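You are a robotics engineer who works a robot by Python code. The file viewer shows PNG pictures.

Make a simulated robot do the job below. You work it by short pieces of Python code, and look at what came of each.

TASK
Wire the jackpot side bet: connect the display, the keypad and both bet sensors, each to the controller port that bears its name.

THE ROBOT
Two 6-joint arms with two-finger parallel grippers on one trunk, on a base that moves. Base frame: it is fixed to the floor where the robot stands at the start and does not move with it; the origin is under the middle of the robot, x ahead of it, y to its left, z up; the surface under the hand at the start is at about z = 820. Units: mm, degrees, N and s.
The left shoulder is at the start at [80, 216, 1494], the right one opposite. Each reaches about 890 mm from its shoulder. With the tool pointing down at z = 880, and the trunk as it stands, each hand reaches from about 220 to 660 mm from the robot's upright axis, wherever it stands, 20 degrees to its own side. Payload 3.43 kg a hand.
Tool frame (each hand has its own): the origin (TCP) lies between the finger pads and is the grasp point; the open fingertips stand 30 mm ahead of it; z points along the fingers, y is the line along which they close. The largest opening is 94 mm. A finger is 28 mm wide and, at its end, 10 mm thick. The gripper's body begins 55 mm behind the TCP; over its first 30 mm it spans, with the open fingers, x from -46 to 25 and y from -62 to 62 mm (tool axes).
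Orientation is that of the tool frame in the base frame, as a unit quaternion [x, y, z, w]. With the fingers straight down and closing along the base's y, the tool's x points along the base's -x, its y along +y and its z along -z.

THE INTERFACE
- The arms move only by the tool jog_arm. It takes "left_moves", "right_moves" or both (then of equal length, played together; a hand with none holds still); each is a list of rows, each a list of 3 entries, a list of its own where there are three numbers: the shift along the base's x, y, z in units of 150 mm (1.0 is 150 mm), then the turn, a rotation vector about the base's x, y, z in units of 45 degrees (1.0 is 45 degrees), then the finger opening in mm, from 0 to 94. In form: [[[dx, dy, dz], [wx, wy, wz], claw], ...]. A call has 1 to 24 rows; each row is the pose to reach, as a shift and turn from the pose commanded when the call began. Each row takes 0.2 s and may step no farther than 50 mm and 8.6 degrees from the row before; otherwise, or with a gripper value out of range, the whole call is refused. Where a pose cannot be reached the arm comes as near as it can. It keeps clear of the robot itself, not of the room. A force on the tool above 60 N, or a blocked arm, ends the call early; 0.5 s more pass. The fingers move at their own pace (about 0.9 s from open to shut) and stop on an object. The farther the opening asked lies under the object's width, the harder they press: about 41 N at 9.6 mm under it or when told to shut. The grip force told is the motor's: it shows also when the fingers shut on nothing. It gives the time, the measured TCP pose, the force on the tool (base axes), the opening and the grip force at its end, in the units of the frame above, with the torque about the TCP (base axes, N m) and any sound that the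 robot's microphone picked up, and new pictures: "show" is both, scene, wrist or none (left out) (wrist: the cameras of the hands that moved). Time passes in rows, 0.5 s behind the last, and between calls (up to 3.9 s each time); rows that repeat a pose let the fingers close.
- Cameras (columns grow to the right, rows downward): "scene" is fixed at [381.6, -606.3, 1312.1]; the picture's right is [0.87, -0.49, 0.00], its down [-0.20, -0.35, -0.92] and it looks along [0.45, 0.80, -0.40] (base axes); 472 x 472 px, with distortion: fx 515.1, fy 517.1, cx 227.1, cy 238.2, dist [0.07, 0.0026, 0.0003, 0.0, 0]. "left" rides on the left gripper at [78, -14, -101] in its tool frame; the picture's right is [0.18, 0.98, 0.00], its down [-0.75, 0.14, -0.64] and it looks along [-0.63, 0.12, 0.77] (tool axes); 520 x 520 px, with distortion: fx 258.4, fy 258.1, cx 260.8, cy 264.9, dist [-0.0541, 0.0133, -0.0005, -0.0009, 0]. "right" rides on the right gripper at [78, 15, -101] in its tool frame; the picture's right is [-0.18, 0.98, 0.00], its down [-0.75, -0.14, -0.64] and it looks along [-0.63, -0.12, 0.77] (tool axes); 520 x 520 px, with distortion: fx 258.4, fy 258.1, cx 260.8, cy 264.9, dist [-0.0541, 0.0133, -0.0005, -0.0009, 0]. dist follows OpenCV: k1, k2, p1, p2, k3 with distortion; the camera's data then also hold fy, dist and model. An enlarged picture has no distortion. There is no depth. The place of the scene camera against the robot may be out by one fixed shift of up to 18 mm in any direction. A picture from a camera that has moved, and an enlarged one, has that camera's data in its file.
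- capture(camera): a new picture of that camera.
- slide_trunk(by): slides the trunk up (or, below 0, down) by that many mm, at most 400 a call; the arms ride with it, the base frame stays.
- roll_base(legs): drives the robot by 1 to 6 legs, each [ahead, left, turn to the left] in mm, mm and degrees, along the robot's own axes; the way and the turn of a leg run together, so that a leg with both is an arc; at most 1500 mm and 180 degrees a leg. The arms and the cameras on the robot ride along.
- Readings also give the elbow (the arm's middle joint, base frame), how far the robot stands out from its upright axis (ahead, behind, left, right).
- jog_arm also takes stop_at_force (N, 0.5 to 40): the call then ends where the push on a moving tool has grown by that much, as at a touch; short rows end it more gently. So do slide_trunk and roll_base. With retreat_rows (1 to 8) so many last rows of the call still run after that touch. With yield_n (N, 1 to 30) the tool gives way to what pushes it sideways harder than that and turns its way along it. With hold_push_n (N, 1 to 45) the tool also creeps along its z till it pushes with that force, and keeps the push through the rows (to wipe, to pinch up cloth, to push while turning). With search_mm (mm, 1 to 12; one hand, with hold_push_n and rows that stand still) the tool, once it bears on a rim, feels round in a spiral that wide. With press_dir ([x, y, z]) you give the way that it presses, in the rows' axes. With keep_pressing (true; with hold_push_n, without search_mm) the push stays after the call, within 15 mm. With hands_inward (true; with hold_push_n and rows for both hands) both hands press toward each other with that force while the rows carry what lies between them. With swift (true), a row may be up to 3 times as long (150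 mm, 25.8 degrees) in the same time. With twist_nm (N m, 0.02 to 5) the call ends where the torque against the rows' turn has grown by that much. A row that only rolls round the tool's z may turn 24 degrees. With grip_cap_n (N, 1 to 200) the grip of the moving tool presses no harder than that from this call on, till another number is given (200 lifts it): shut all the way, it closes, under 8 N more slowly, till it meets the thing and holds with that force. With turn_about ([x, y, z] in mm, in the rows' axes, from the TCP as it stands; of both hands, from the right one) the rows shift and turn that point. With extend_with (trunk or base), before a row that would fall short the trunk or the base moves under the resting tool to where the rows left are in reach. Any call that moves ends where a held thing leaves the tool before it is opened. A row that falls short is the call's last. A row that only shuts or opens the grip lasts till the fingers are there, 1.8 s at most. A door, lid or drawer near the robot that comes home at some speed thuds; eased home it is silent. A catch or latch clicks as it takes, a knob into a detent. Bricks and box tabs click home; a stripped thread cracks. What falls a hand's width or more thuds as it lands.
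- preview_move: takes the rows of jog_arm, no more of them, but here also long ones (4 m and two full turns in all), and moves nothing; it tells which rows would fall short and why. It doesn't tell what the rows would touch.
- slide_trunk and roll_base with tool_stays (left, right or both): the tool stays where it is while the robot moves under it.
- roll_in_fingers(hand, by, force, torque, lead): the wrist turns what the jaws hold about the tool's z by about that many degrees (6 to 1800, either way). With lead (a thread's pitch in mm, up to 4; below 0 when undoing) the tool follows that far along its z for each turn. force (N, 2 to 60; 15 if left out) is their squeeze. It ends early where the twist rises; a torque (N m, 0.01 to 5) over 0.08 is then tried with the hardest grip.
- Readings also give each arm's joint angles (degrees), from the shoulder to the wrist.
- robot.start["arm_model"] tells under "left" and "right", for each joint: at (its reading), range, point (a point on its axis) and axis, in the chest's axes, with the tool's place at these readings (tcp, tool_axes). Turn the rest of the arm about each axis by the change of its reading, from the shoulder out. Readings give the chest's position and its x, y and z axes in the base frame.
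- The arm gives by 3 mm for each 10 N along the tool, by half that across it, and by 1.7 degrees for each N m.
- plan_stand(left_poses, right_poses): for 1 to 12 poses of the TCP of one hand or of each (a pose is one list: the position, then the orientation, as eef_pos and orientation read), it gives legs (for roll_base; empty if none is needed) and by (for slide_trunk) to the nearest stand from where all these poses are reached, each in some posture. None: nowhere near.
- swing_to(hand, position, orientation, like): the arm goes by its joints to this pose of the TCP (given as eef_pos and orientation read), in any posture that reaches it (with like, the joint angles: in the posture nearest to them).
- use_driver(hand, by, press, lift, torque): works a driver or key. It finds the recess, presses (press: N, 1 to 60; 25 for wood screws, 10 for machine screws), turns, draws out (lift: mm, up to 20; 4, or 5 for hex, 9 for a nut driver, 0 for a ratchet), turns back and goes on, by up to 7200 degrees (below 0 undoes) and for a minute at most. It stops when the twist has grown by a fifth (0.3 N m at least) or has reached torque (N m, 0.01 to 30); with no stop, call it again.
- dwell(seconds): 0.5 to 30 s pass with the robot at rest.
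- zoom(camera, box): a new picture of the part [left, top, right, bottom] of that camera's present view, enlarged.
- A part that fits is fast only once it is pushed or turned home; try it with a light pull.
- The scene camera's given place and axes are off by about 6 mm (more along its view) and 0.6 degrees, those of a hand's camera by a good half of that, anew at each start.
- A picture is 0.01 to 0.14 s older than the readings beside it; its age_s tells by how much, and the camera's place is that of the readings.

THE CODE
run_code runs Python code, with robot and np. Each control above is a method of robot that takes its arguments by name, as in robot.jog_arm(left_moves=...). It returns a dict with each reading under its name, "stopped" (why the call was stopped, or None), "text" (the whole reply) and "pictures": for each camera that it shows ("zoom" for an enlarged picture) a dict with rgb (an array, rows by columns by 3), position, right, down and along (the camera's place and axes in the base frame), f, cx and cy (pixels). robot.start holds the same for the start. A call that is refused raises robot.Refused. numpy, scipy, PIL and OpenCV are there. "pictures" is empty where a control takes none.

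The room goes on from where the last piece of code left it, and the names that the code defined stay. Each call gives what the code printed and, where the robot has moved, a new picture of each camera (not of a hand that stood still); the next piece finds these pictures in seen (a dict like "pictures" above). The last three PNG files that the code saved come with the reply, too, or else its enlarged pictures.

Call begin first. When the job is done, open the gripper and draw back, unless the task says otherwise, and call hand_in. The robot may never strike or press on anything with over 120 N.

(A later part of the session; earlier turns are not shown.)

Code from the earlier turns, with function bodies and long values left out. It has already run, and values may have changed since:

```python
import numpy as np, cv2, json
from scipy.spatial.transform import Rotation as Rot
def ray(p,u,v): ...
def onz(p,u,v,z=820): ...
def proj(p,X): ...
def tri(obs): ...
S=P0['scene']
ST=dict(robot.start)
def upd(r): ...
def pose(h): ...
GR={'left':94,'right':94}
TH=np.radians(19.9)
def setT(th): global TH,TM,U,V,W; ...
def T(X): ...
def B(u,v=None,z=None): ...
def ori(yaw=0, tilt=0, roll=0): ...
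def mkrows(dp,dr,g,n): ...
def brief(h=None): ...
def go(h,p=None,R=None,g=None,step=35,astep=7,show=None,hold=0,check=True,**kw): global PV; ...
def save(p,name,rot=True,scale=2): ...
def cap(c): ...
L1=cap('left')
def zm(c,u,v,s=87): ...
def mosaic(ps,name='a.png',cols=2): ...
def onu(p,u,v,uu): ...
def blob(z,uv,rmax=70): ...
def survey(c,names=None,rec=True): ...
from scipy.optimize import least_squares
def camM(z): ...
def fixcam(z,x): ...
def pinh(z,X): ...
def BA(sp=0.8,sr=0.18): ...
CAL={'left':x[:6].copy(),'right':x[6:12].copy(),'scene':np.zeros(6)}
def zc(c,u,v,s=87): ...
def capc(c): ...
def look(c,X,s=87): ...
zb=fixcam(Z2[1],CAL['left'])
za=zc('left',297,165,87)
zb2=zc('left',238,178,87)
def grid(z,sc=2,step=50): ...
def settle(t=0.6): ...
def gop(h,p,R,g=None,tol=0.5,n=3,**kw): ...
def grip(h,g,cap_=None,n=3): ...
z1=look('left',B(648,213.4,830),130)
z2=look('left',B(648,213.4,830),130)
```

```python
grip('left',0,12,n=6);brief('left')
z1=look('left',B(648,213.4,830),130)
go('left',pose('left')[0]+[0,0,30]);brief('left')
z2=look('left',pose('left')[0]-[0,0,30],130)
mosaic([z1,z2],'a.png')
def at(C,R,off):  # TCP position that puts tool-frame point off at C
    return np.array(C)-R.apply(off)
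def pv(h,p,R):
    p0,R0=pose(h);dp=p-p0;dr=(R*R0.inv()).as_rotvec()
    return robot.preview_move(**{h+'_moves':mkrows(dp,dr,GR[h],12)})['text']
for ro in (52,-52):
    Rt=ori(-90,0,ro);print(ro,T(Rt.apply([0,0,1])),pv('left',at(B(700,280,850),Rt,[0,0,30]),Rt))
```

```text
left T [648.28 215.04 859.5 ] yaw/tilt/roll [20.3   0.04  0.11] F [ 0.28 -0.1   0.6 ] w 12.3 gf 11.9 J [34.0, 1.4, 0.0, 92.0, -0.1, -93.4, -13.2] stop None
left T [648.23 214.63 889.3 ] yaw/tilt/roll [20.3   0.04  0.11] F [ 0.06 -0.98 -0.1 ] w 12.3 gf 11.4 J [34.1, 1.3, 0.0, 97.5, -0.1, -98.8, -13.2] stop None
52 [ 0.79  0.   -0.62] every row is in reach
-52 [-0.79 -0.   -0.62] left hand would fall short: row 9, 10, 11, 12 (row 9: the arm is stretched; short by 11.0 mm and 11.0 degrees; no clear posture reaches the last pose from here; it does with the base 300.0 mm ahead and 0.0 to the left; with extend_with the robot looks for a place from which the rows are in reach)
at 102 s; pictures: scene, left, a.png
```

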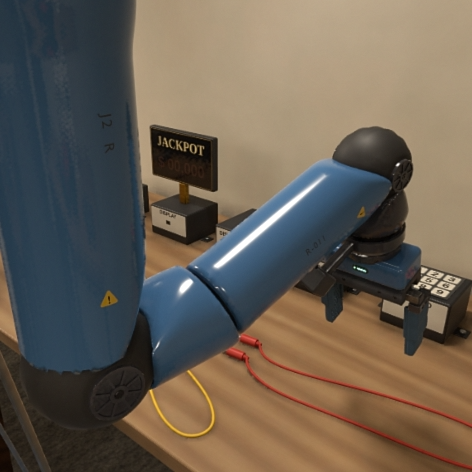

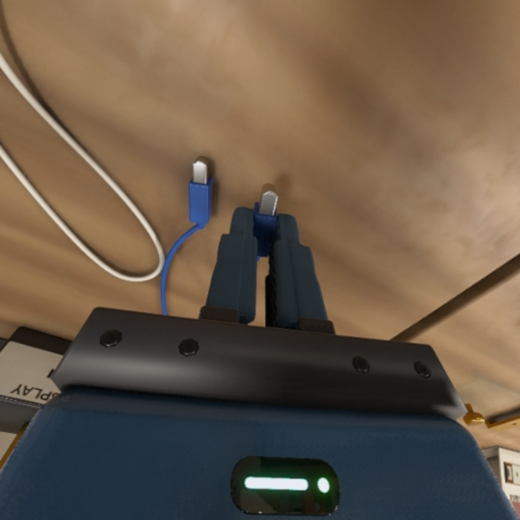

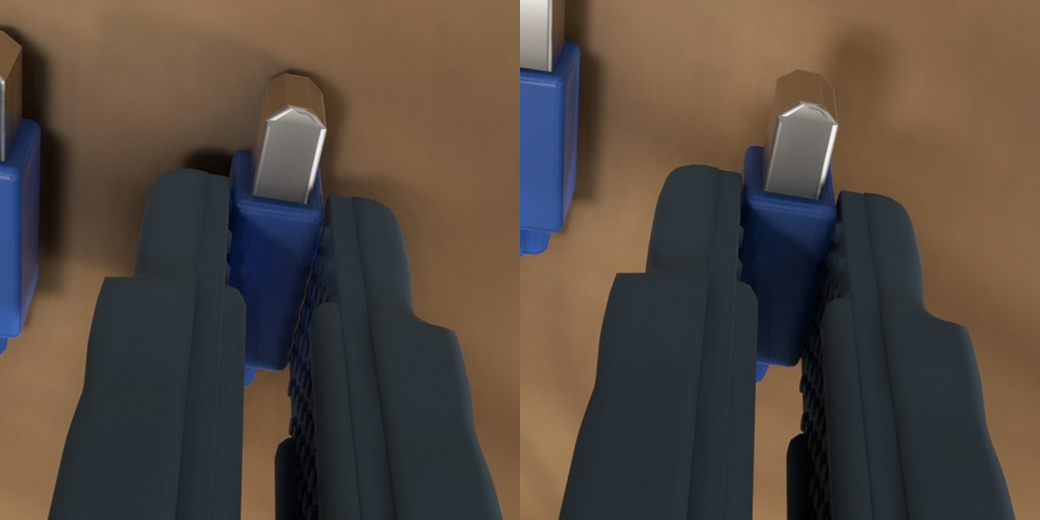

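```python
go('left',B(700,280,895),ori(-90))
Rt=ori(-90,0,52)
go('left',at(B(700,280,860),Rt,[0,0,30]),Rt);settle();brief('left')
go('left',at(B(700,280,842),Rt,[0,0,30]),Rt);settle();brief('left')
r=go('left',pose('left')[0]+[0,0,-14],step=0.8,check=False,stop_at_force=2.5);settle();brief('left')
p,R_=pose('left');print('tip',T(p+R_.apply([0,0,30])))
z1=look('left',p+R_.apply([0,0,30]),130);mosaic([z1],'a.png',1)
```

```text
left T [674.25 280.07 878.8 ] yaw/tilt/roll [-90.3   -0.08  52.22] F [-0.53  0.3  -0.3 ] w 12.3 gf 12.0 J [58.5, -4.9, 0.0, 87.8, 50.5, -60.7, -165.4] stop None
left T [677.71 279.32 861.5 ] yaw/tilt/roll [-90.3   -0.08  52.22] F [0.22 0.02 0.2 ] w 12.3 gf 11.6 J [58.0, -3.9, 0.0, 83.3, 52.0, -58.1, -168.2] stop None
STOPPED stopped in row 14 (left hand): the force on the tool changed by as much as was asked; the commanded pose now lies on the row's line, as far along as the tool got
left T [676.7  278.63 852.  ] yaw/tilt/roll [-90.3   -0.08  52.22] F [-0.47  0.17  0.5 ] w 12.3 gf 11.3 J [58.0, -3.3, 0.0, 81.0, 52.9, -57.1, -169.8] stop None
tip [700.41 278.54 833.62]
at 113 s; pictures: scene, left, a.png
```

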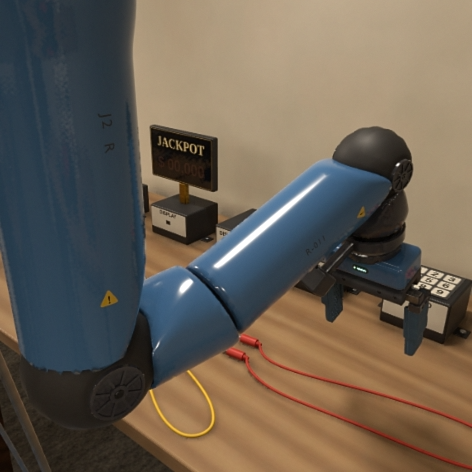

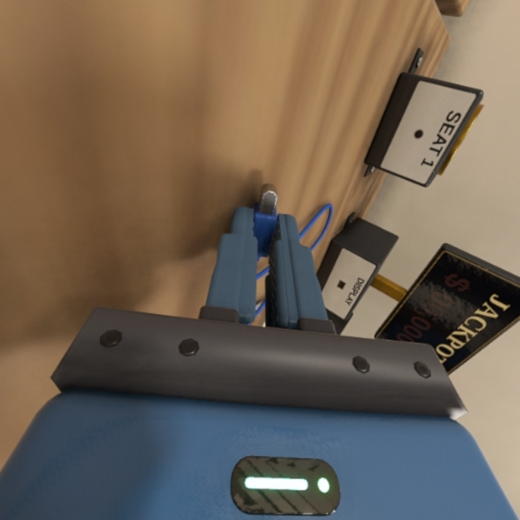

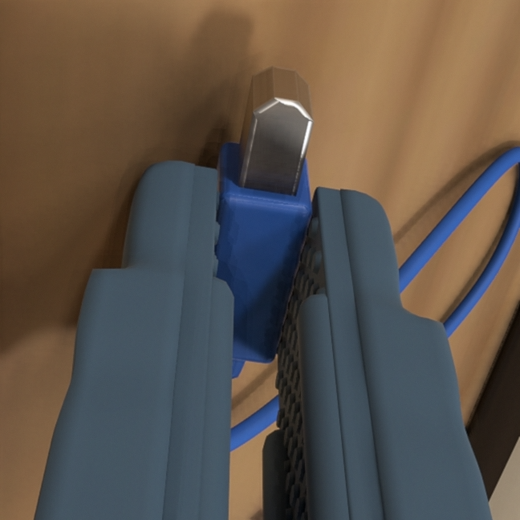

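```python
go('left',pose('left')[0]+[0,0,15])
go('left',B(700,280,872),ori(-90));settle();brief('left')
r=go('left',pose('left')[0]+[0,0,-16],step=0.8,check=False,stop_at_force=2);settle();brief('left')
grip('left',22,n=4)
go('left',pose('left')[0]+[0,0,3.2]);settle();brief('left')
grip('left',0,12,n=6);brief('left')
p,R_=pose('left');z1=look('left',p+R_.apply([0,0,30]),130);mosaic([z1],'a.png',1)
```

```text
left T [700.64 281.93 873.2 ] yaw/tilt/roll [-89.78  -0.25  -0.45] F [-0.65 -0.61 -0.4 ] w 12.3 gf 12.0 J [37.3, 14.6, 0.0, 77.7, -0.4, -92.2, -126.7] stop None
STOPPED stopped in row 18 (left hand): the force on the tool changed by as much as was asked; the commanded pose now lies on the row's line, as far along as the tool got
left T [700.24 280.58 860.4 ] yaw/tilt/roll [-89.78  -0.22  -0.29] F [ 0.19 -0.07  0.4 ] w 12.3 gf 12.0 J [37.4, 14.7, 0.0, 75.2, -0.3, -89.9, -126.7] stop None
left T [700.17 280.39 861.3 ] yaw/tilt/roll [-89.78  -0.22  -0.29] F [ 0.32 -0.01 -0.3 ] w 22.2 gf 0.1 J [37.3, 14.7, 0.0, 75.6, -0.3, -90.3, -126.7] stop None
left T [700.62 280.44 861.2 ] yaw/tilt/roll [-89.78  -0.25  -0.45] F [ 0.19 -0.07  0.1 ] w 12.5 gf 8.6 J [37.3, 14.8, 0.0, 75.4, -0.4, -90.3, -126.6] stop None
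at 125 s; pictures: scene, left, a.png
```

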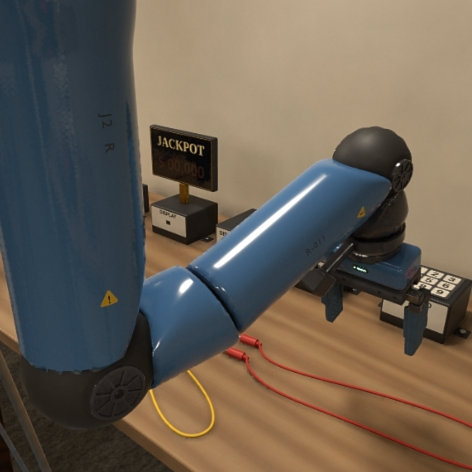

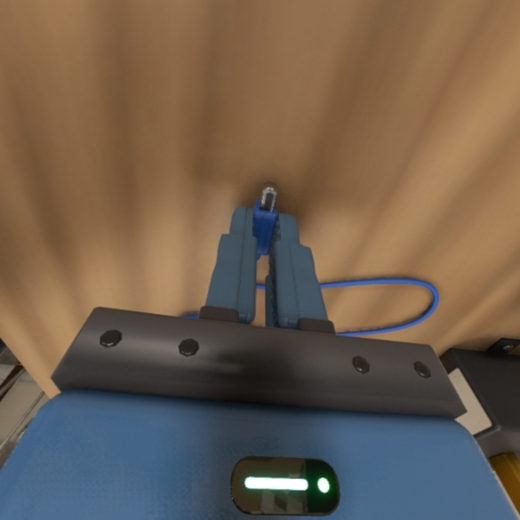

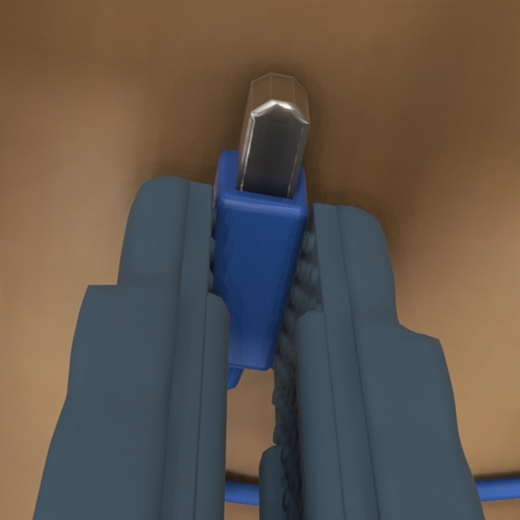

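```python
go('left',pose('left')[0]+[0,0,20])
Rt=ori(-90,0,50)
go('left',at(B(700,280,845),Rt,[0,0,30]),Rt);settle();brief('left')
r=go('left',pose('left')[0]+[0,0,-16],step=0.8,check=False,stop_at_force=2.0);settle();brief('left')
p,R_=pose('left');print('tip',T(p+R_.apply([0,0,30])))
z1=look('left',p+R_.apply([0,0,30]),130)
grip('left',16.5,n=3);brief('left')
z2=look('left',p+R_.apply([0,0,30]),130)
mosaic([z1,z2],'a.png',2)
```

```text
left T [678.73 280.65 863.2 ] yaw/tilt/roll [-90.05   0.27  49.93] F [-0.58  0.75 -0.1 ] w 12.5 gf 8.7 J [57.3, -3.5, 0.0, 84.7, 48.4, -59.5, -164.5] stop None
STOPPED stopped in row 16 (left hand): the force on the tool changed by as much as was asked; the commanded pose now lies on the row's line, as far along as the tool got
left T [678.39 280.88 852.1 ] yaw/tilt/roll [-90.05   0.27  49.93] F [0.14 0.38 1.6 ] w 12.5 gf 9.5 J [57.3, -3.1, 0.0, 82.2, 49.4, -58.1, -166.3] stop None
tip [701.35 280.72 832.79]
left T [678.46 280.21 853.6 ] yaw/tilt/roll [-89.87   0.41  50.25] F [ 0.59 -0.43  3.8 ] w 16.1 gf 0.1 J [57.3, -3.1, 0.0, 82.2, 49.6, -58.0, -166.5] stop None
at 134 s; pictures: scene, left, a.png
```

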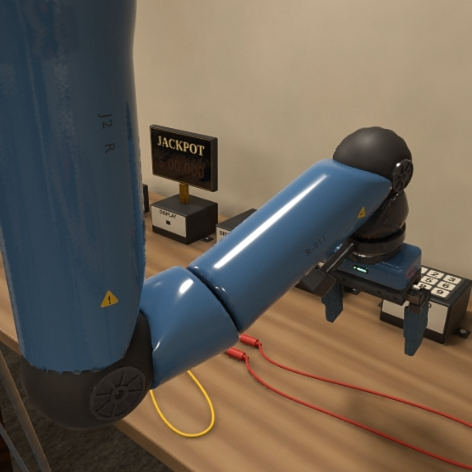

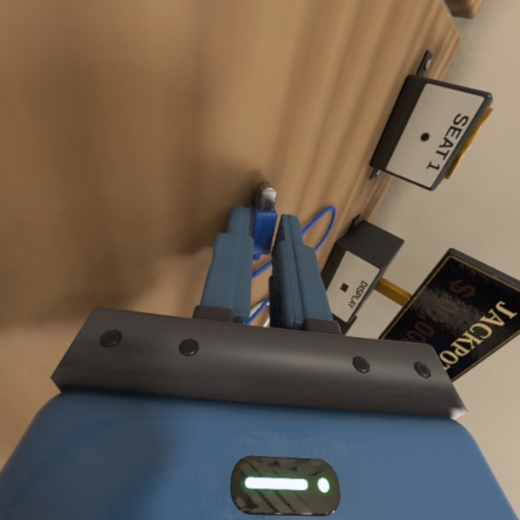

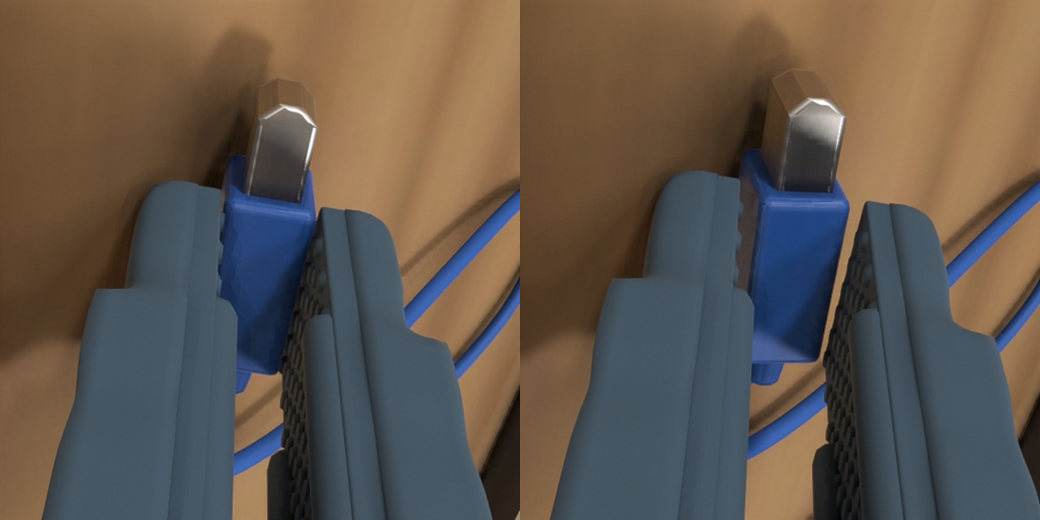

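```python
X=p+R_.apply([0,0,30])
go('left',pose('left')[0]+B(-15,0,1.5),step=1.5,check=False);brief('left')
z1=look('left',X,130)
go('left',pose('left')[0]+B(-15,0,25),step=10,check=False)
go('left',B(700,250,895),ori(20),g=40);settle()
z2=look('left',B(700,280,826),130)
mosaic([z1,z2],'a.png',2)
```

```text
left T [662.46 281.34 854.9 ] yaw/tilt/roll [-90.05   0.27  49.93] F [0.9  0.41 0.3 ] w 16.6 gf 0.1 J [59.5, -4.5, 0.0, 84.0, 49.6, -60.0, -167.6] stop None
at 142 s; pictures: scene, left, a.png
```

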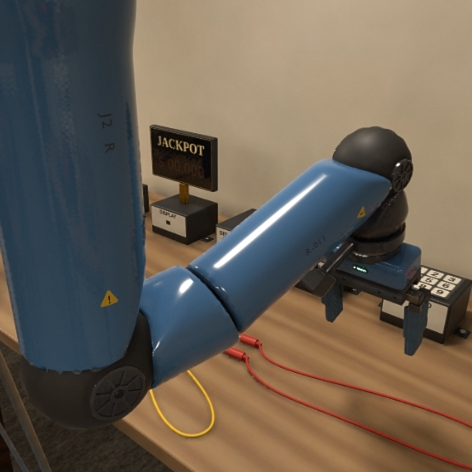

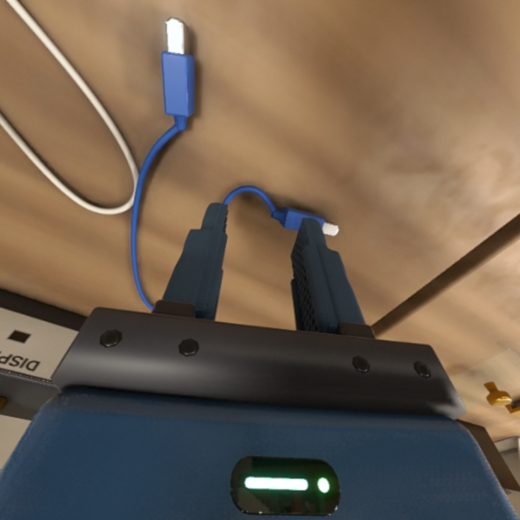

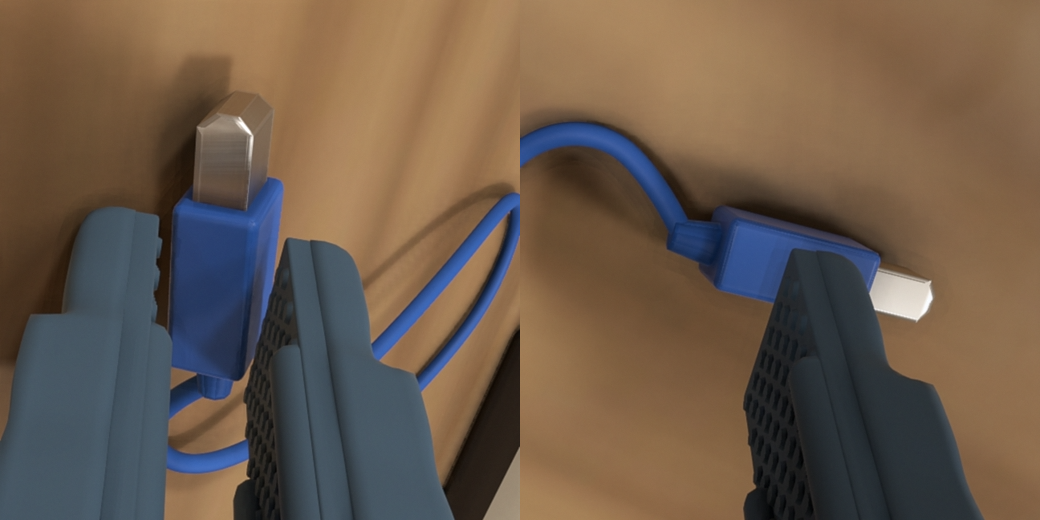

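```python
L1c=fixcam(L1,CAL['left'])
for n,a,b in [('panel_top_left',(622/2,636/2),(150.5,125)),('panel_bot_left',(635/2,461/2),(153,173))]:
    X,e=tri([(L1c,*a),(S,*b)]);print(n,T(X),e)
for zz in (890,894): print('post',T(onz(L1c,497/2,369/2,zz)))
print('box top edge',T(onz(L1c,408/2,308/2,892)))
def ortho(z,C,half=35,ppm=8,ax=None,ticks=True):
    # view of plane through C; ax=(up,left)
    up,lf=(U,V) if ax is None else ax
    a=np.arange(half,-half,-1/ppm)
    ll,uu=np.meshgrid(a,a)
    X=np.array(C)+uu[...,None]*up+ll[...,None]*lf
    M=np.array([z['right'],z['down'],z['along']]);c=(X-z['position'])@M.T
    mx=(z['f']*c[...,0]/c[...,2]+z['cx']).astype(np.float32);my=(z['f']*c[...,1]/c[...,2]+z['cy']).astype(np.float32)
    im=cv2.remap(z['rgb'],mx,my,cv2.INTER_CUBIC)
    if ticks:
        n=im.shape[0];ov=im.copy()
        for t in range(-int(half)//5*5,int(half)+1,5):
            q=int(round((half-t)*ppm));col=(0,255,0) if t==0 else (255,255,255)
            cv2.line(ov,(q,0),(q,n),col,1);cv2.line(ov,(0,q),(n,q),col,1)
        im=cv2.addWeighted(ov,.25,im,.75,0)
        for t in range(-int(half)//10*10,int(half)+1,10):
            q=int(round((half-t)*ppm));cv2.putText(im,str(t),(q+2,14),0,.45,(0,255,0),1);cv2.putText(im,str(t),(2,q-2),0,.45,(0,255,0),1)
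    return im
def hd(a): return B(np.cos(np.radians(a)),np.sin(np.radians(a)),0),B(-np.sin(np.radians(a)),np.cos(np.radians(a)),0)
gop('left',B(697,285,885),ori(90),g=40,n=0);settle();brief('left')
C=B(697,280,832.8);z1=look('left',C,130);mosaic([z1,ortho(z1,C,ax=hd(90))],'a.png')
```

```text
panel_top_left [ 954.02  217.39 1064.52] [2.92, 2.92]
panel_bot_left [947.39 213.73 951.71] [2.78, 2.78]
post [967.85 116.96 890.  ]
post [960.18 116.83 894.  ]
box top edge [908.78  60.73 892.  ]
left T [696.34 284.16 885.6 ] yaw/tilt/roll [90.06  0.07 -0.09] F [-0.35  0.77 -0.3 ] w 40.3 gf 0.0 J [38.4, 14.3, 0.0, 80.1, 0.1, -94.4, 52.1] stop None
at 145 s; pictures: scene, left, a.png
```

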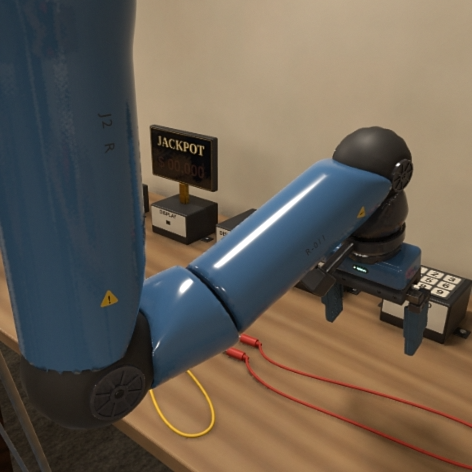

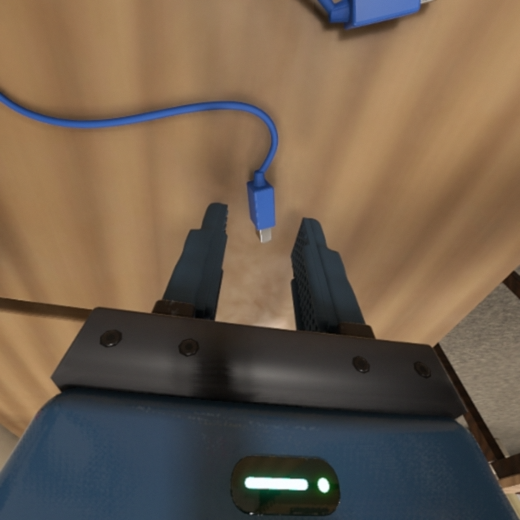

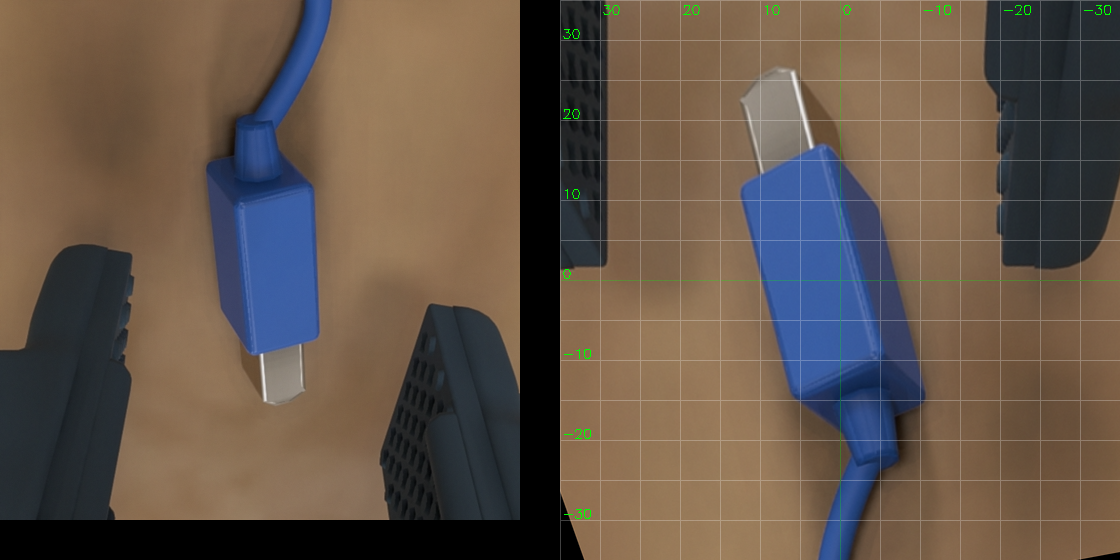

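```python
DIM={'blue':dict(L=28,w=16,t=12.5,sl=14,sw=11.8,st=7.8),'white':dict(L=30,w=17,t=9,sl=12,sw=12,st=4.5)}
def plugR(h,pitch,roll): return Rot.from_euler('ZYX',[np.degrees(TH)+h,-pitch,roll],degrees=True)
def fitbox(obs,dim,x0,prior=None):
    # obs: (pic,(sx,sy,sz) corner signs,u,v); x=(u,v,z,heading,pitch,roll)
    hs=np.array([dim['L'],dim['w'],dim['t']])/2-0.25
    def res(x):
        R_=plugR(*x[3:]);C=B(x[:3]);r=[]
        for z,s,u,v in obs: r.extend(pinh(z,C+R_.apply(hs*np.array(s)))-[u,v])
        if prior is not None: r.extend((x-x0)*prior)
        return np.array(r)
    s=least_squares(res,x0);return s.x,s.fun
def wire(z,C,R_,dim,im=None,col=(0,255,0)):
    im=z['rgb'].copy() if im is None else im
    def box(x0,x1,w,t):
        P=np.array([[x,y*w/2,zz*t/2] for x in(x0,x1) for y in(-1,1) for zz in(-1,1)])
        q=[pinh(z,C+R_.apply(p)) for p in P]
        for i in range(8):
            for j in (1,2,4):
                if not i&j: cv2.line(im,tuple(int(round(a*16)) for a in q[i]),tuple(int(round(a*16)) for a in q[i|j]),col,1,cv2.LINE_AA,4)
    box(-dim['L']/2,dim['L']/2,dim['w'],dim['t']);box(dim['L']/2,dim['L']/2+dim['sl'],dim['sw'],dim['st'])
    return im
out=[]
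for lab,(a,b,c) in dict(narrow_face_left=((-1,-1),(1,-1),(-1,1)),wide_face_left=((-1,1),(1,1),(-1,-1))).items():
    if lab=='narrow_face_left': a,b,c,r0=(1,1),(1,-1),(-1,1),60
    else: r0=-30
    ob=[(z1,(-1,*a),237,201),(z1,(-1,*b),314,187),(z1,(-1,*c),207,166),(z1,(1,*a),252,355),(z1,(1,*b),319,339),(z1,(1,*c),221,318)]
    x,f=fitbox(ob,DIM['blue'],np.array([697,280,828,100,0,r0.__float__()]));print(lab,x,f)
    out.append(wire(z1,B(x[:3]),plugR(*x[3:]),DIM['blue']))
mosaic(out,'a.png')
```

```text
narrow_face_left [695.87 280.93 827.59 104.12   0.36  68.84] [ 2.08  0.04 -1.83 -1.82 -0.13  0.65  0.08  1.97 -1.32  1.13  1.11 -1.95]
wide_face_left [694.64 283.62 822.21 102.74   0.57 -21.52] [-4.05  0.4   8.91 -3.16  1.47  9.13 -9.74 -3.16  4.48 -6.36 -1.4   2.9 ]
at 145 s; pictures: a.png
```

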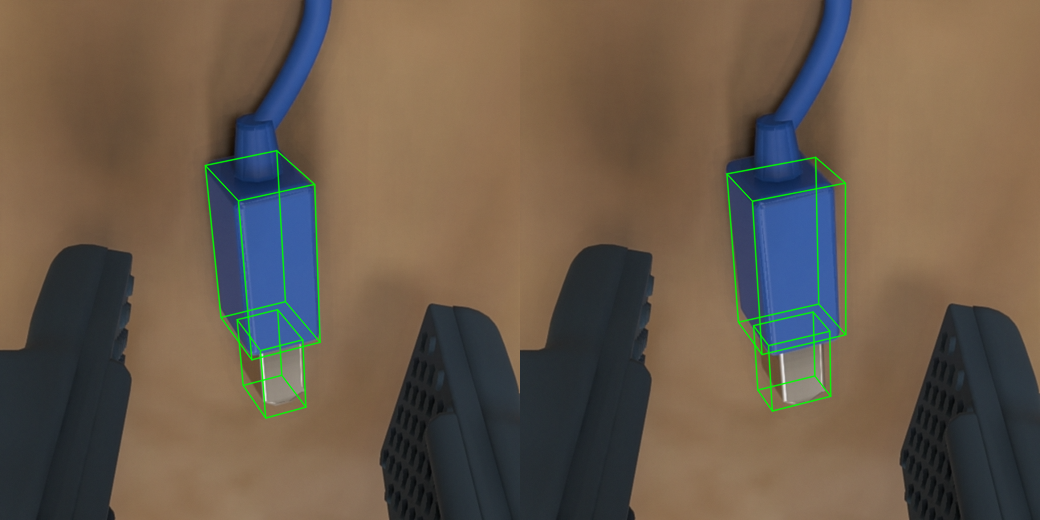

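```python
for nm,(a,b,c,d,r0) in dict(upr=((1,1),(1,-1),(-1,-1),0,70),flat=((1,1),(-1,1),(1,-1),0,0)).items():
    if nm=='upr': ob=[(z2,(-1,1,-1),216,221),(z2,(-1,1,1),196,288),(z2,(-1,-1,-1),194,209),(z2,(1,1,-1),360,257)]
    else: ob=[(z2,(-1,1,1),216,221),(z2,(-1,-1,1),196,288),(z2,(-1,1,-1),194,209),(z2,(1,1,1),360,257)]
    x,f=fitbox(ob,DIM['blue'],np.array([697,280,828,100,0,float(r0)]));print(nm,x,f)
settle(5)
z3=look('left',C,130)
mosaic([z2,z1,z3],'a.png',3)
import os;print(sorted(os.listdir('.'))[-30:])
```

```text
upr [698.27 280.14 829.06 103.51  -3.69  69.16] [-0.27 -0.35  0.33  0.32  0.09 -0.1  -0.14  0.13]
flat [701.09 282.22 826.01 100.65  -3.13 -27.  ] [ 2.73 -8.5  -3.06  9.16  5.46  1.4  -5.04 -1.9 ]
['.link', '.mark', '.new', '.shown', 'a.png', 'b.png', 'c.png', 'now.json', 'pics', 'printed.txt']
at 150 s; pictures: scene, a.png
```

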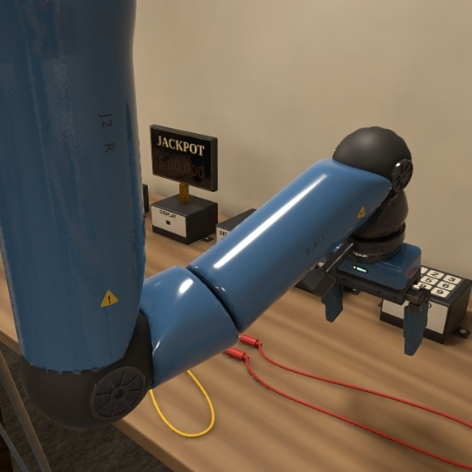

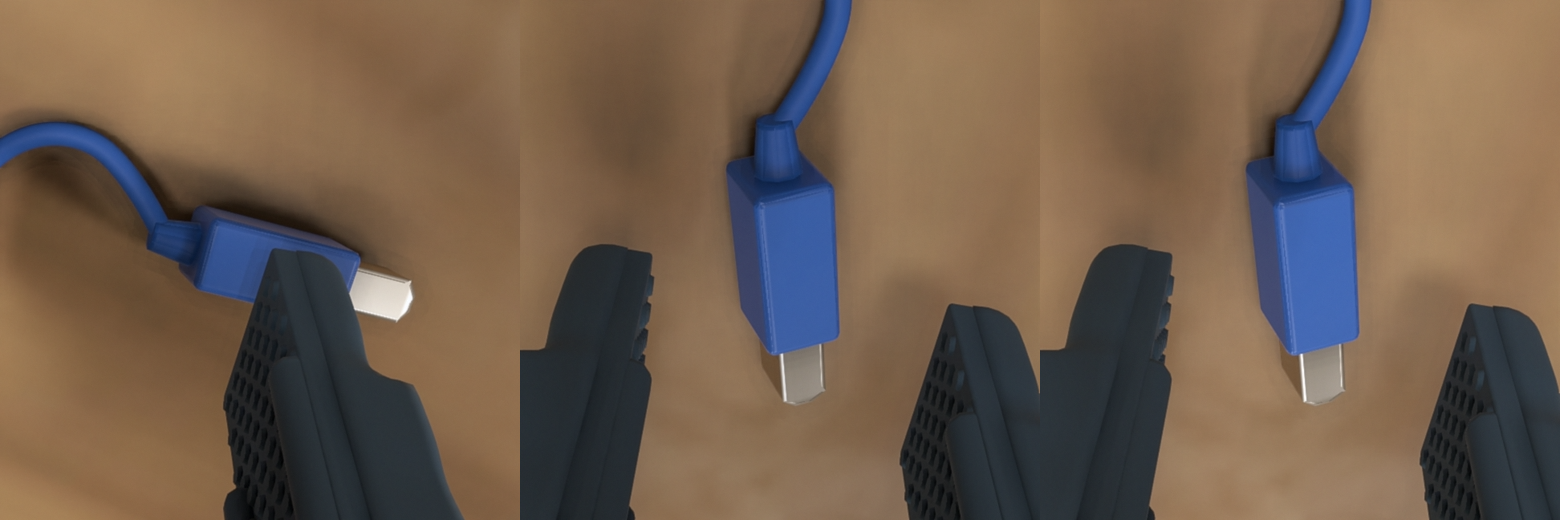

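```python
go('left',B(640,40,960),ori(45))
r=upd(robot.roll_base(legs=[[0,270,0.4]]));settle(1)
print(ST['stopped'],T(ST['chest position']),ST['robot x, y, heading']);brief()
Rg=ori(104,0,-21);print(T(Rg.apply([0,0,1])))
go('left',at(B(696,281,828)+21*hd(104)[0],Rg,[0,0,60]),Rg,g=32);settle();brief('left')
z1=look('left',B(696,281,828),130)
mosaic([wire(z1,B(696,281,828),plugR(104,0,69),DIM['blue'])],'a.png',1)
```

```text
None [ 264.2   65.4 1444.8] [226.7, 150.5, 20.6]
left T [639.11 313.33 959.6 ] yaw/tilt/roll [45.2   0.28  0.23] F [-0.05  0.44 -0.2 ] w 40.3 gf 0.0 J [6.0, -7.7, 0.0, 119.6, -0.2, -111.7, 39.0] stop None
right T [ 680.52 -212.29  980.9 ] yaw/tilt/roll [ 0.27 15.18 -0.07] F [ 0.12 -0.26  0.1 ] w 93.9 gf 0.0 J [12.8, -8.2, 0.0, 122.5, 3.4, -99.6, -11.7] stop None
[ 0.35  0.09 -0.93]
left T [671.36 296.17 883.6 ] yaw/tilt/roll [104.11   0.05 -21.35] F [-0.47 -0.68 -0.7 ] w 37.2 gf 0.0 J [-0.7, -16.1, 0.0, 110.7, -5.5, -74.0, 105.2] stop None
at 158 s; pictures: scene, right, left, a.png
```

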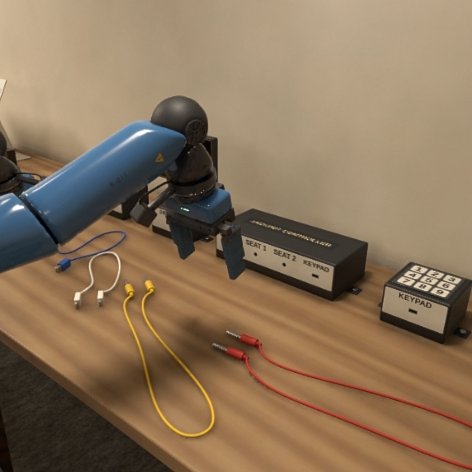

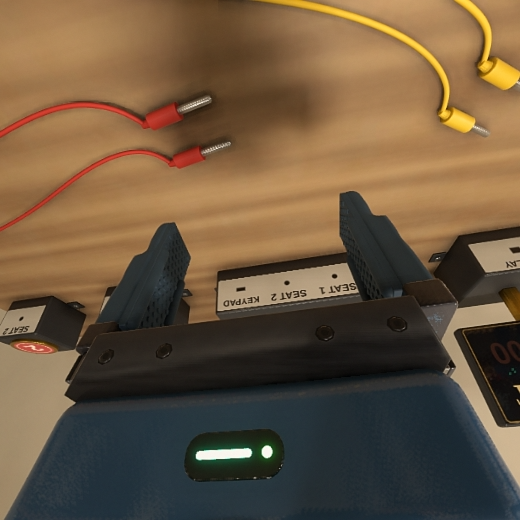

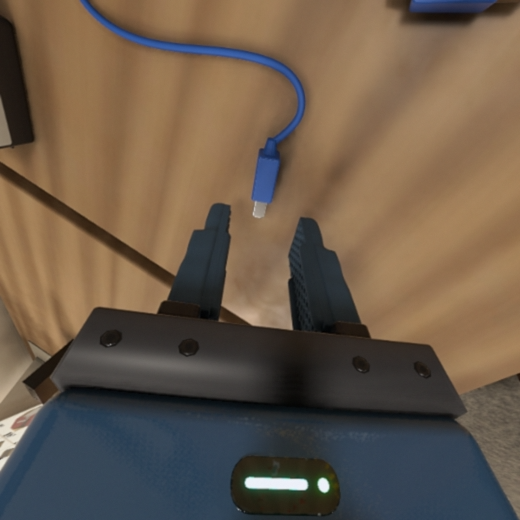

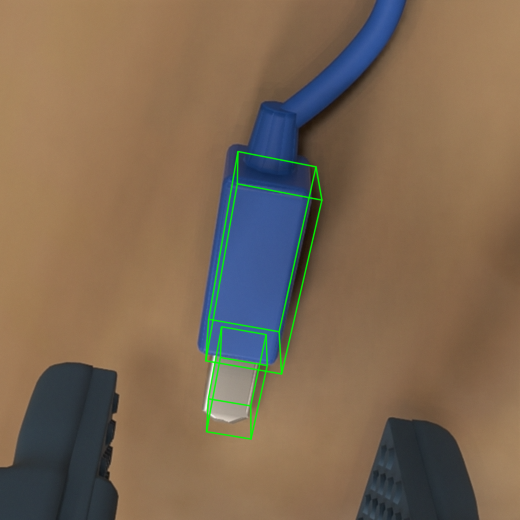

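```python
ob=[(z1,(-1,1,1),226,178),(z1,(-1,1,-1),311,195),(z1,(1,1,1),198,351),(z1,(1,1,-1),275,366),(z1,(-1,-1,1),230,145)]
x,f=fitbox(ob,DIM['blue'],np.array([696,281,829.7,104,0,69.]),prior=np.array([0,0,3,0,1,0.2]));print(x,f)
Cb=B(x[:3]);Rg=ori(x[3],0,x[5]-90)
grip('left',26,200,n=3)
gop('left',at(Cb+21*hd(x[3])[0],Rg,[0,0,28.5]),Rg,n=0,step=10);settle();brief('left')
z1=look('left',Cb,130)
grip('left',0,25,n=7);brief('left')
z2=look('left',Cb,130)
go('left',pose('left')[0]+[0,0,40],step=15);settle();brief('left')
z3=look('left',Cb+[0,0,40],130)
mosaic([z1,z2,z3],'a.png',3)
```

```text
[697.24 279.96 829.66 104.11  -1.48  69.85] [ 1.4   0.19 -1.08 -1.44  1.14  2.11 -2.21 -0.38  0.63 -0.31  0.   -0.   -0.12  0.   -1.48  0.17]
left T [680.78 298.87 856.6 ] yaw/tilt/roll [104.16  -0.2  -20.15] F [-0.71  0.69  0.  ] w 26.0 gf 0.1 J [0.1, -13.5, 0.0, 104.1, -4.7, -71.2, 104.6] stop None
left T [681.23 299.23 857.4 ] yaw/tilt/roll [104.16  -0.2  -20.15] F [0.23 0.34 0.4 ] w 11.7 gf 23.2 J [0.1, -13.5, 0.0, 104.2, -4.8, -71.3, 104.7] stop None
left T [680.77 299.41 897.4 ] yaw/tilt/roll [104.16  -0.2  -20.15] F [-0.29  0.96 -0.4 ] w 11.7 gf 22.6 J [0.3, -13.7, 0.0, 111.5, -4.5, -78.2, 103.9] stop None
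at 165 s; pictures: scene, left, a.png
```

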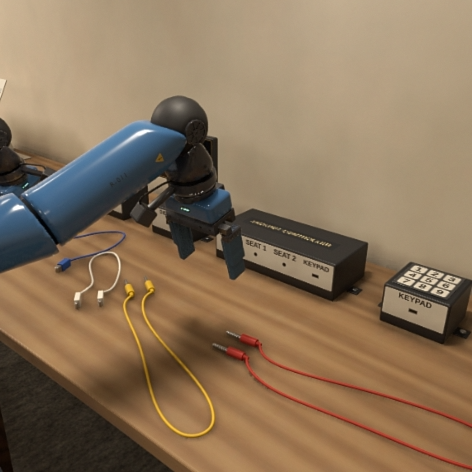

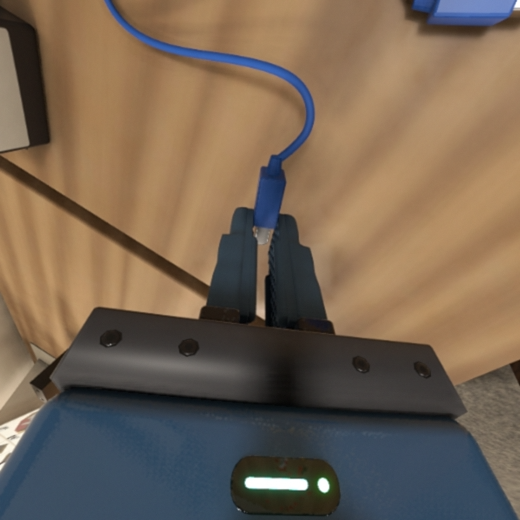

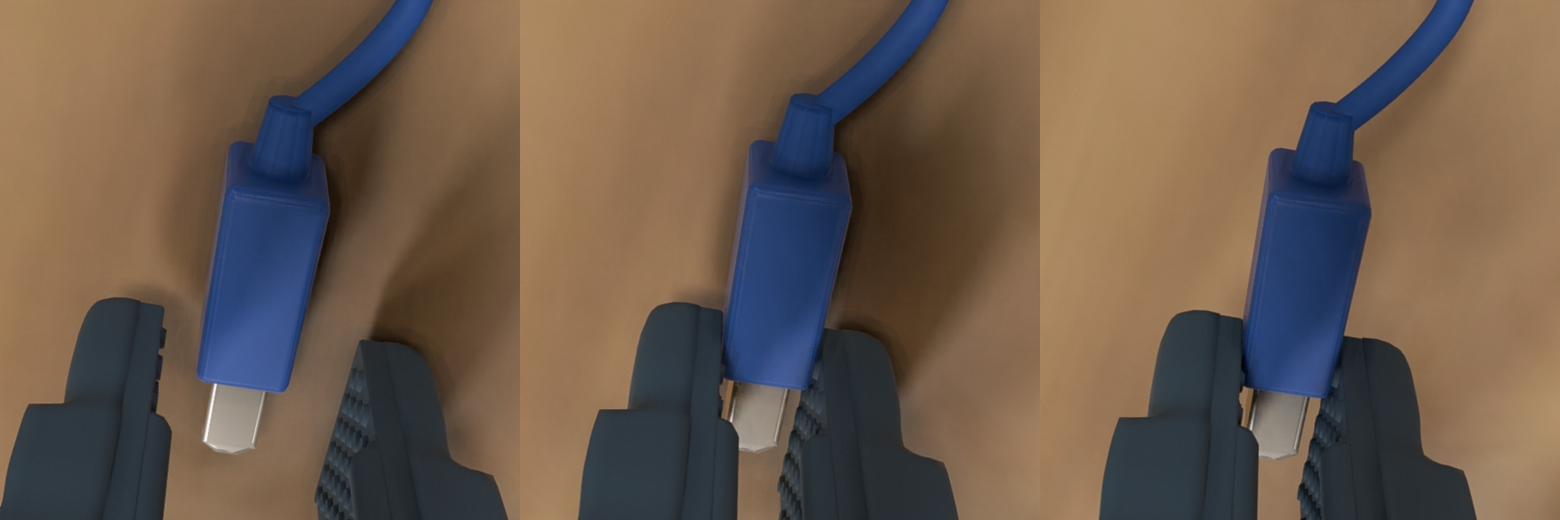

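```python
HP=B(740,90,935)
RA=ori(0,0,-45);RB=ori(0,0,45)
go('left',B(720,250,940),ori(40,0,-20))
gop('left',at(HP,RA,[21,0,28.5]),RA,n=0);settle();brief('left')
grip('right',36,n=5)
gop('right',at(HP-10*U,RB,[0,0,22+60]),RB,n=0);settle();brief()
zl=look('left',HP,130);zr=look('right',HP,130)
pl,Rl=pose('left');Cp=pl+Rl.apply([21,0,28.5])
mosaic([wire(zl,Cp,plugR(0,0,45),DIM['blue']),wire(zr,Cp,plugR(0,0,45),DIM['blue'])],'a.png')
```

```text
left T [759.35 108.91 955.2 ] yaw/tilt/roll [  0.7   -0.37 -45.16] F [-1.03 -0.47  0.7 ] w 11.7 gf 23.3 J [-3.8, 9.5, 0.0, 88.2, 45.0, -92.7, 8.4] stop None
left T [759.15 109.52 953.5 ] yaw/tilt/roll [  0.7   -0.37 -45.16] F [-0.14  0.48  0.4 ] w 11.7 gf 22.8 J [-3.8, 9.5, 0.0, 88.2, 45.0, -92.7, 8.4] stop None
right T [730.09  33.26 994.9 ] yaw/tilt/roll [-0.13 -0.09 45.17] F [-0.39 -0.18  0.4 ] w 35.4 gf 0.1 J [-5.5, 5.3, 0.0, 100.7, 45.4, -97.2, 15.4] stop None
at 175 s; pictures: scene, right, left, a.png
```

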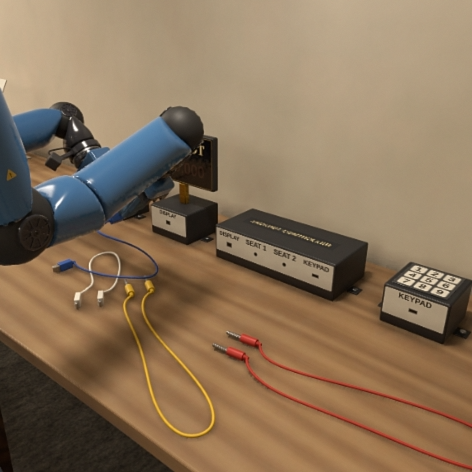

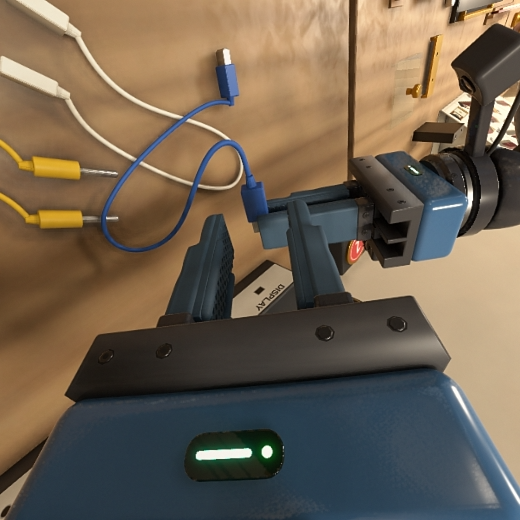

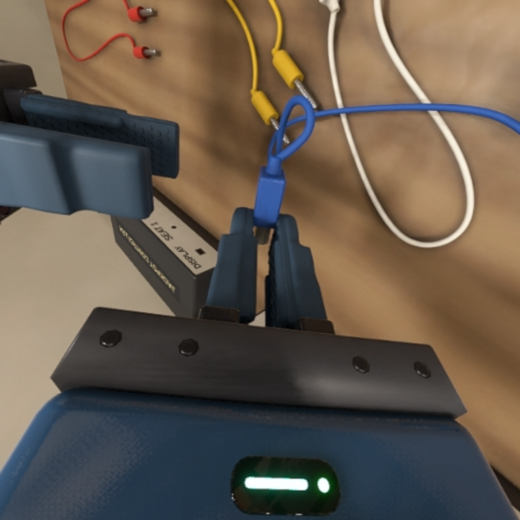

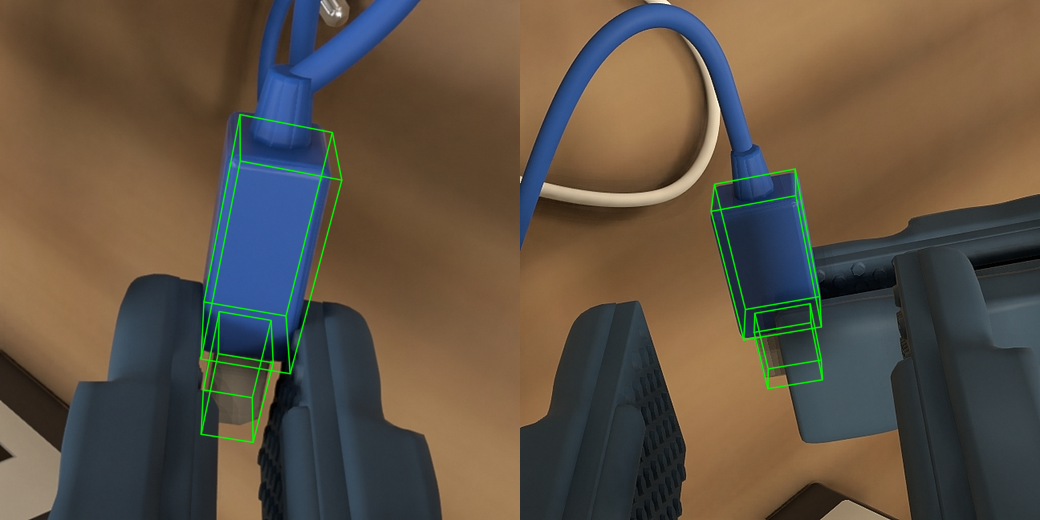

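```python
tgt=at(Cp-10*U,RB,[0,0,22])
r=go('right',tgt-RB.apply([0,0,22]),RB,step=12);settle()
zl=look('left',HP,160);zr=look('right',HP,160)
r=go('right',tgt,RB,step=4,stop_at_force=4);settle();brief()
zl2=look('left',HP,160);zr2=look('right',HP,160)
mosaic([zl,zr,zl2,zr2],'a.png')
```

```text
left T [759.12 109.42 953.6 ] yaw/tilt/roll [  0.7   -0.37 -45.16] F [-0.38  0.14 -0.7 ] w 11.7 gf 22.7 J [-3.8, 9.5, 0.0, 88.2, 45.0, -92.7, 8.4] stop None
right T [726.13  73.86 947.5 ] yaw/tilt/roll [-0.13 -0.09 45.17] F [ 0.32 -0.01  0.9 ] w 35.4 gf 0.0 J [-11.5, 5.2, 0.0, 92.3, 44.1, -87.1, 13.7] stop None
at 179 s; pictures: scene, right, a.png
```

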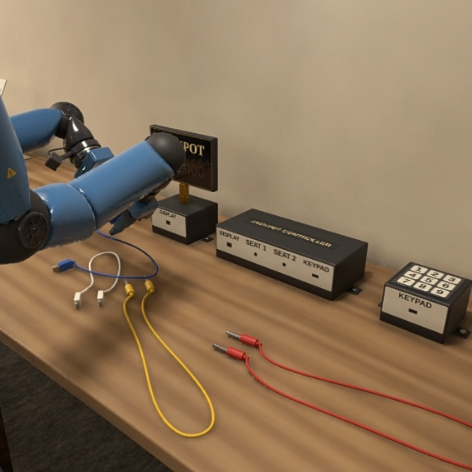

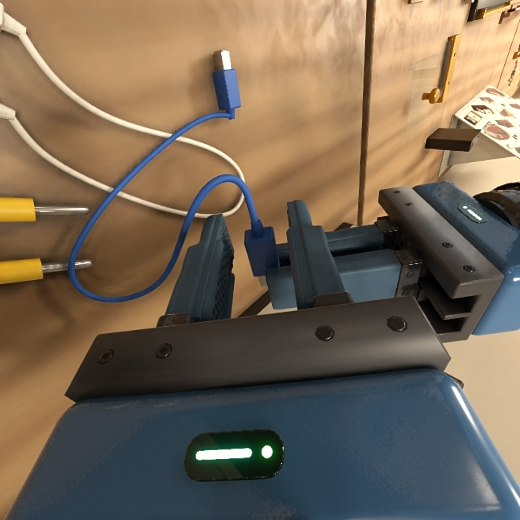

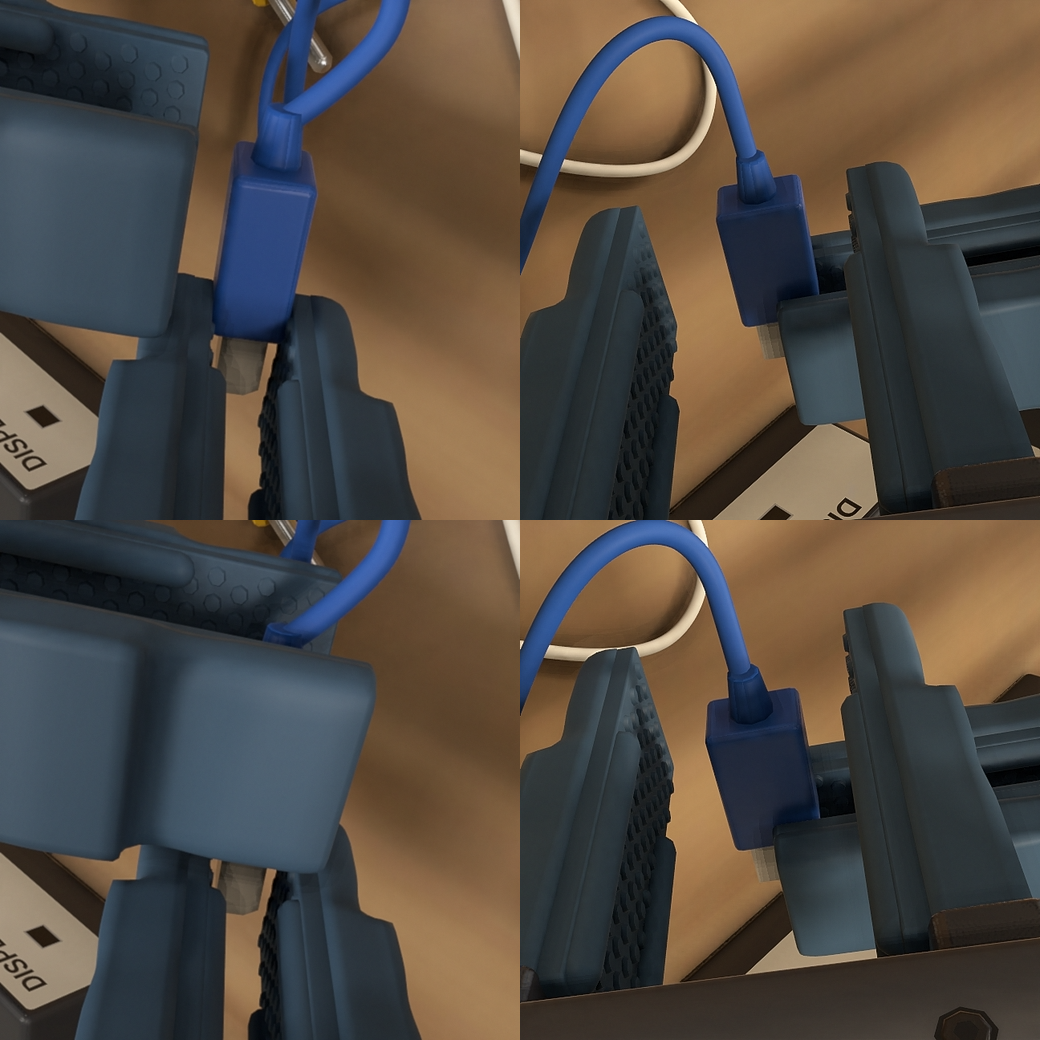

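```python
go('right',pose('right')[0]+2*U,check=False);settle()
grip('right',0,200,n=7);brief()
grip('left',30,200,n=4);brief()
pl,Rl=pose('left')
go('left',pl-Rl.apply([0,0,70])+5*U,step=12);settle();brief()
zl=look('left',HP,110);zr=look('right',HP,110)
pr,Rr_=pose('right');Cp=pr+Rr_.apply([-10,0,23])
mosaic([zl,zr,wire(zl,Cp,plugR(0,0,45),DIM['blue']),wire(zr,Cp,plugR(0,0,45),DIM['blue'])],'a.png')
```

```text
left T [758.87 109.62 953.2 ] yaw/tilt/roll [  0.66  -0.33 -45.01] F [ 0.21 -0.29 -1.3 ] w 11.7 gf 22.8 J [-3.8, 9.5, 0.0, 88.2, 45.0, -92.7, 8.4] stop None
right T [728.82  73.07 947.6 ] yaw/tilt/roll [ 0.42  0.36 45.01] F [0.68 1.56 2.5 ] w 15.9 gf 41.4 J [-11.5, 5.8, 0.0, 91.7, 43.9, -87.2, 13.2] stop None
left T [759.19 109.61 952.9 ] yaw/tilt/roll [  0.66  -0.33 -45.01] F [ 0.46 -0.49  0.  ] w 29.9 gf 0.1 J [-3.8, 9.6, 0.0, 88.1, 45.0, -92.6, 8.4] stop None
right T [729.15  73.38 946.6 ] yaw/tilt/roll [ 0.41  0.33 44.9 ] F [-0.29 -0.21  0.2 ] w 15.9 gf 41.1 J [-11.6, 5.7, 0.0, 91.8, 43.8, -87.2, 13.4] stop None
left T [ 765.37  158.61 1002.8 ] yaw/tilt/roll [  0.45  -0.12 -45.04] F [-1.14 -1.07  0.8 ] w 29.9 gf 0.1 J [2.9, 11.2, 0.0, 94.9, 46.6, -103.2, 9.9] stop None
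right T [729.15  73.38 946.7 ] yaw/tilt/roll [ 0.41  0.33 44.9 ] F [ 0.2  -0.61  0.5 ] w 15.9 gf 41.0 J [-11.6, 5.7, 0.0, 91.8, 43.8, -87.2, 13.4] stop None
at 185 s; pictures: scene, right, left, a.png
```

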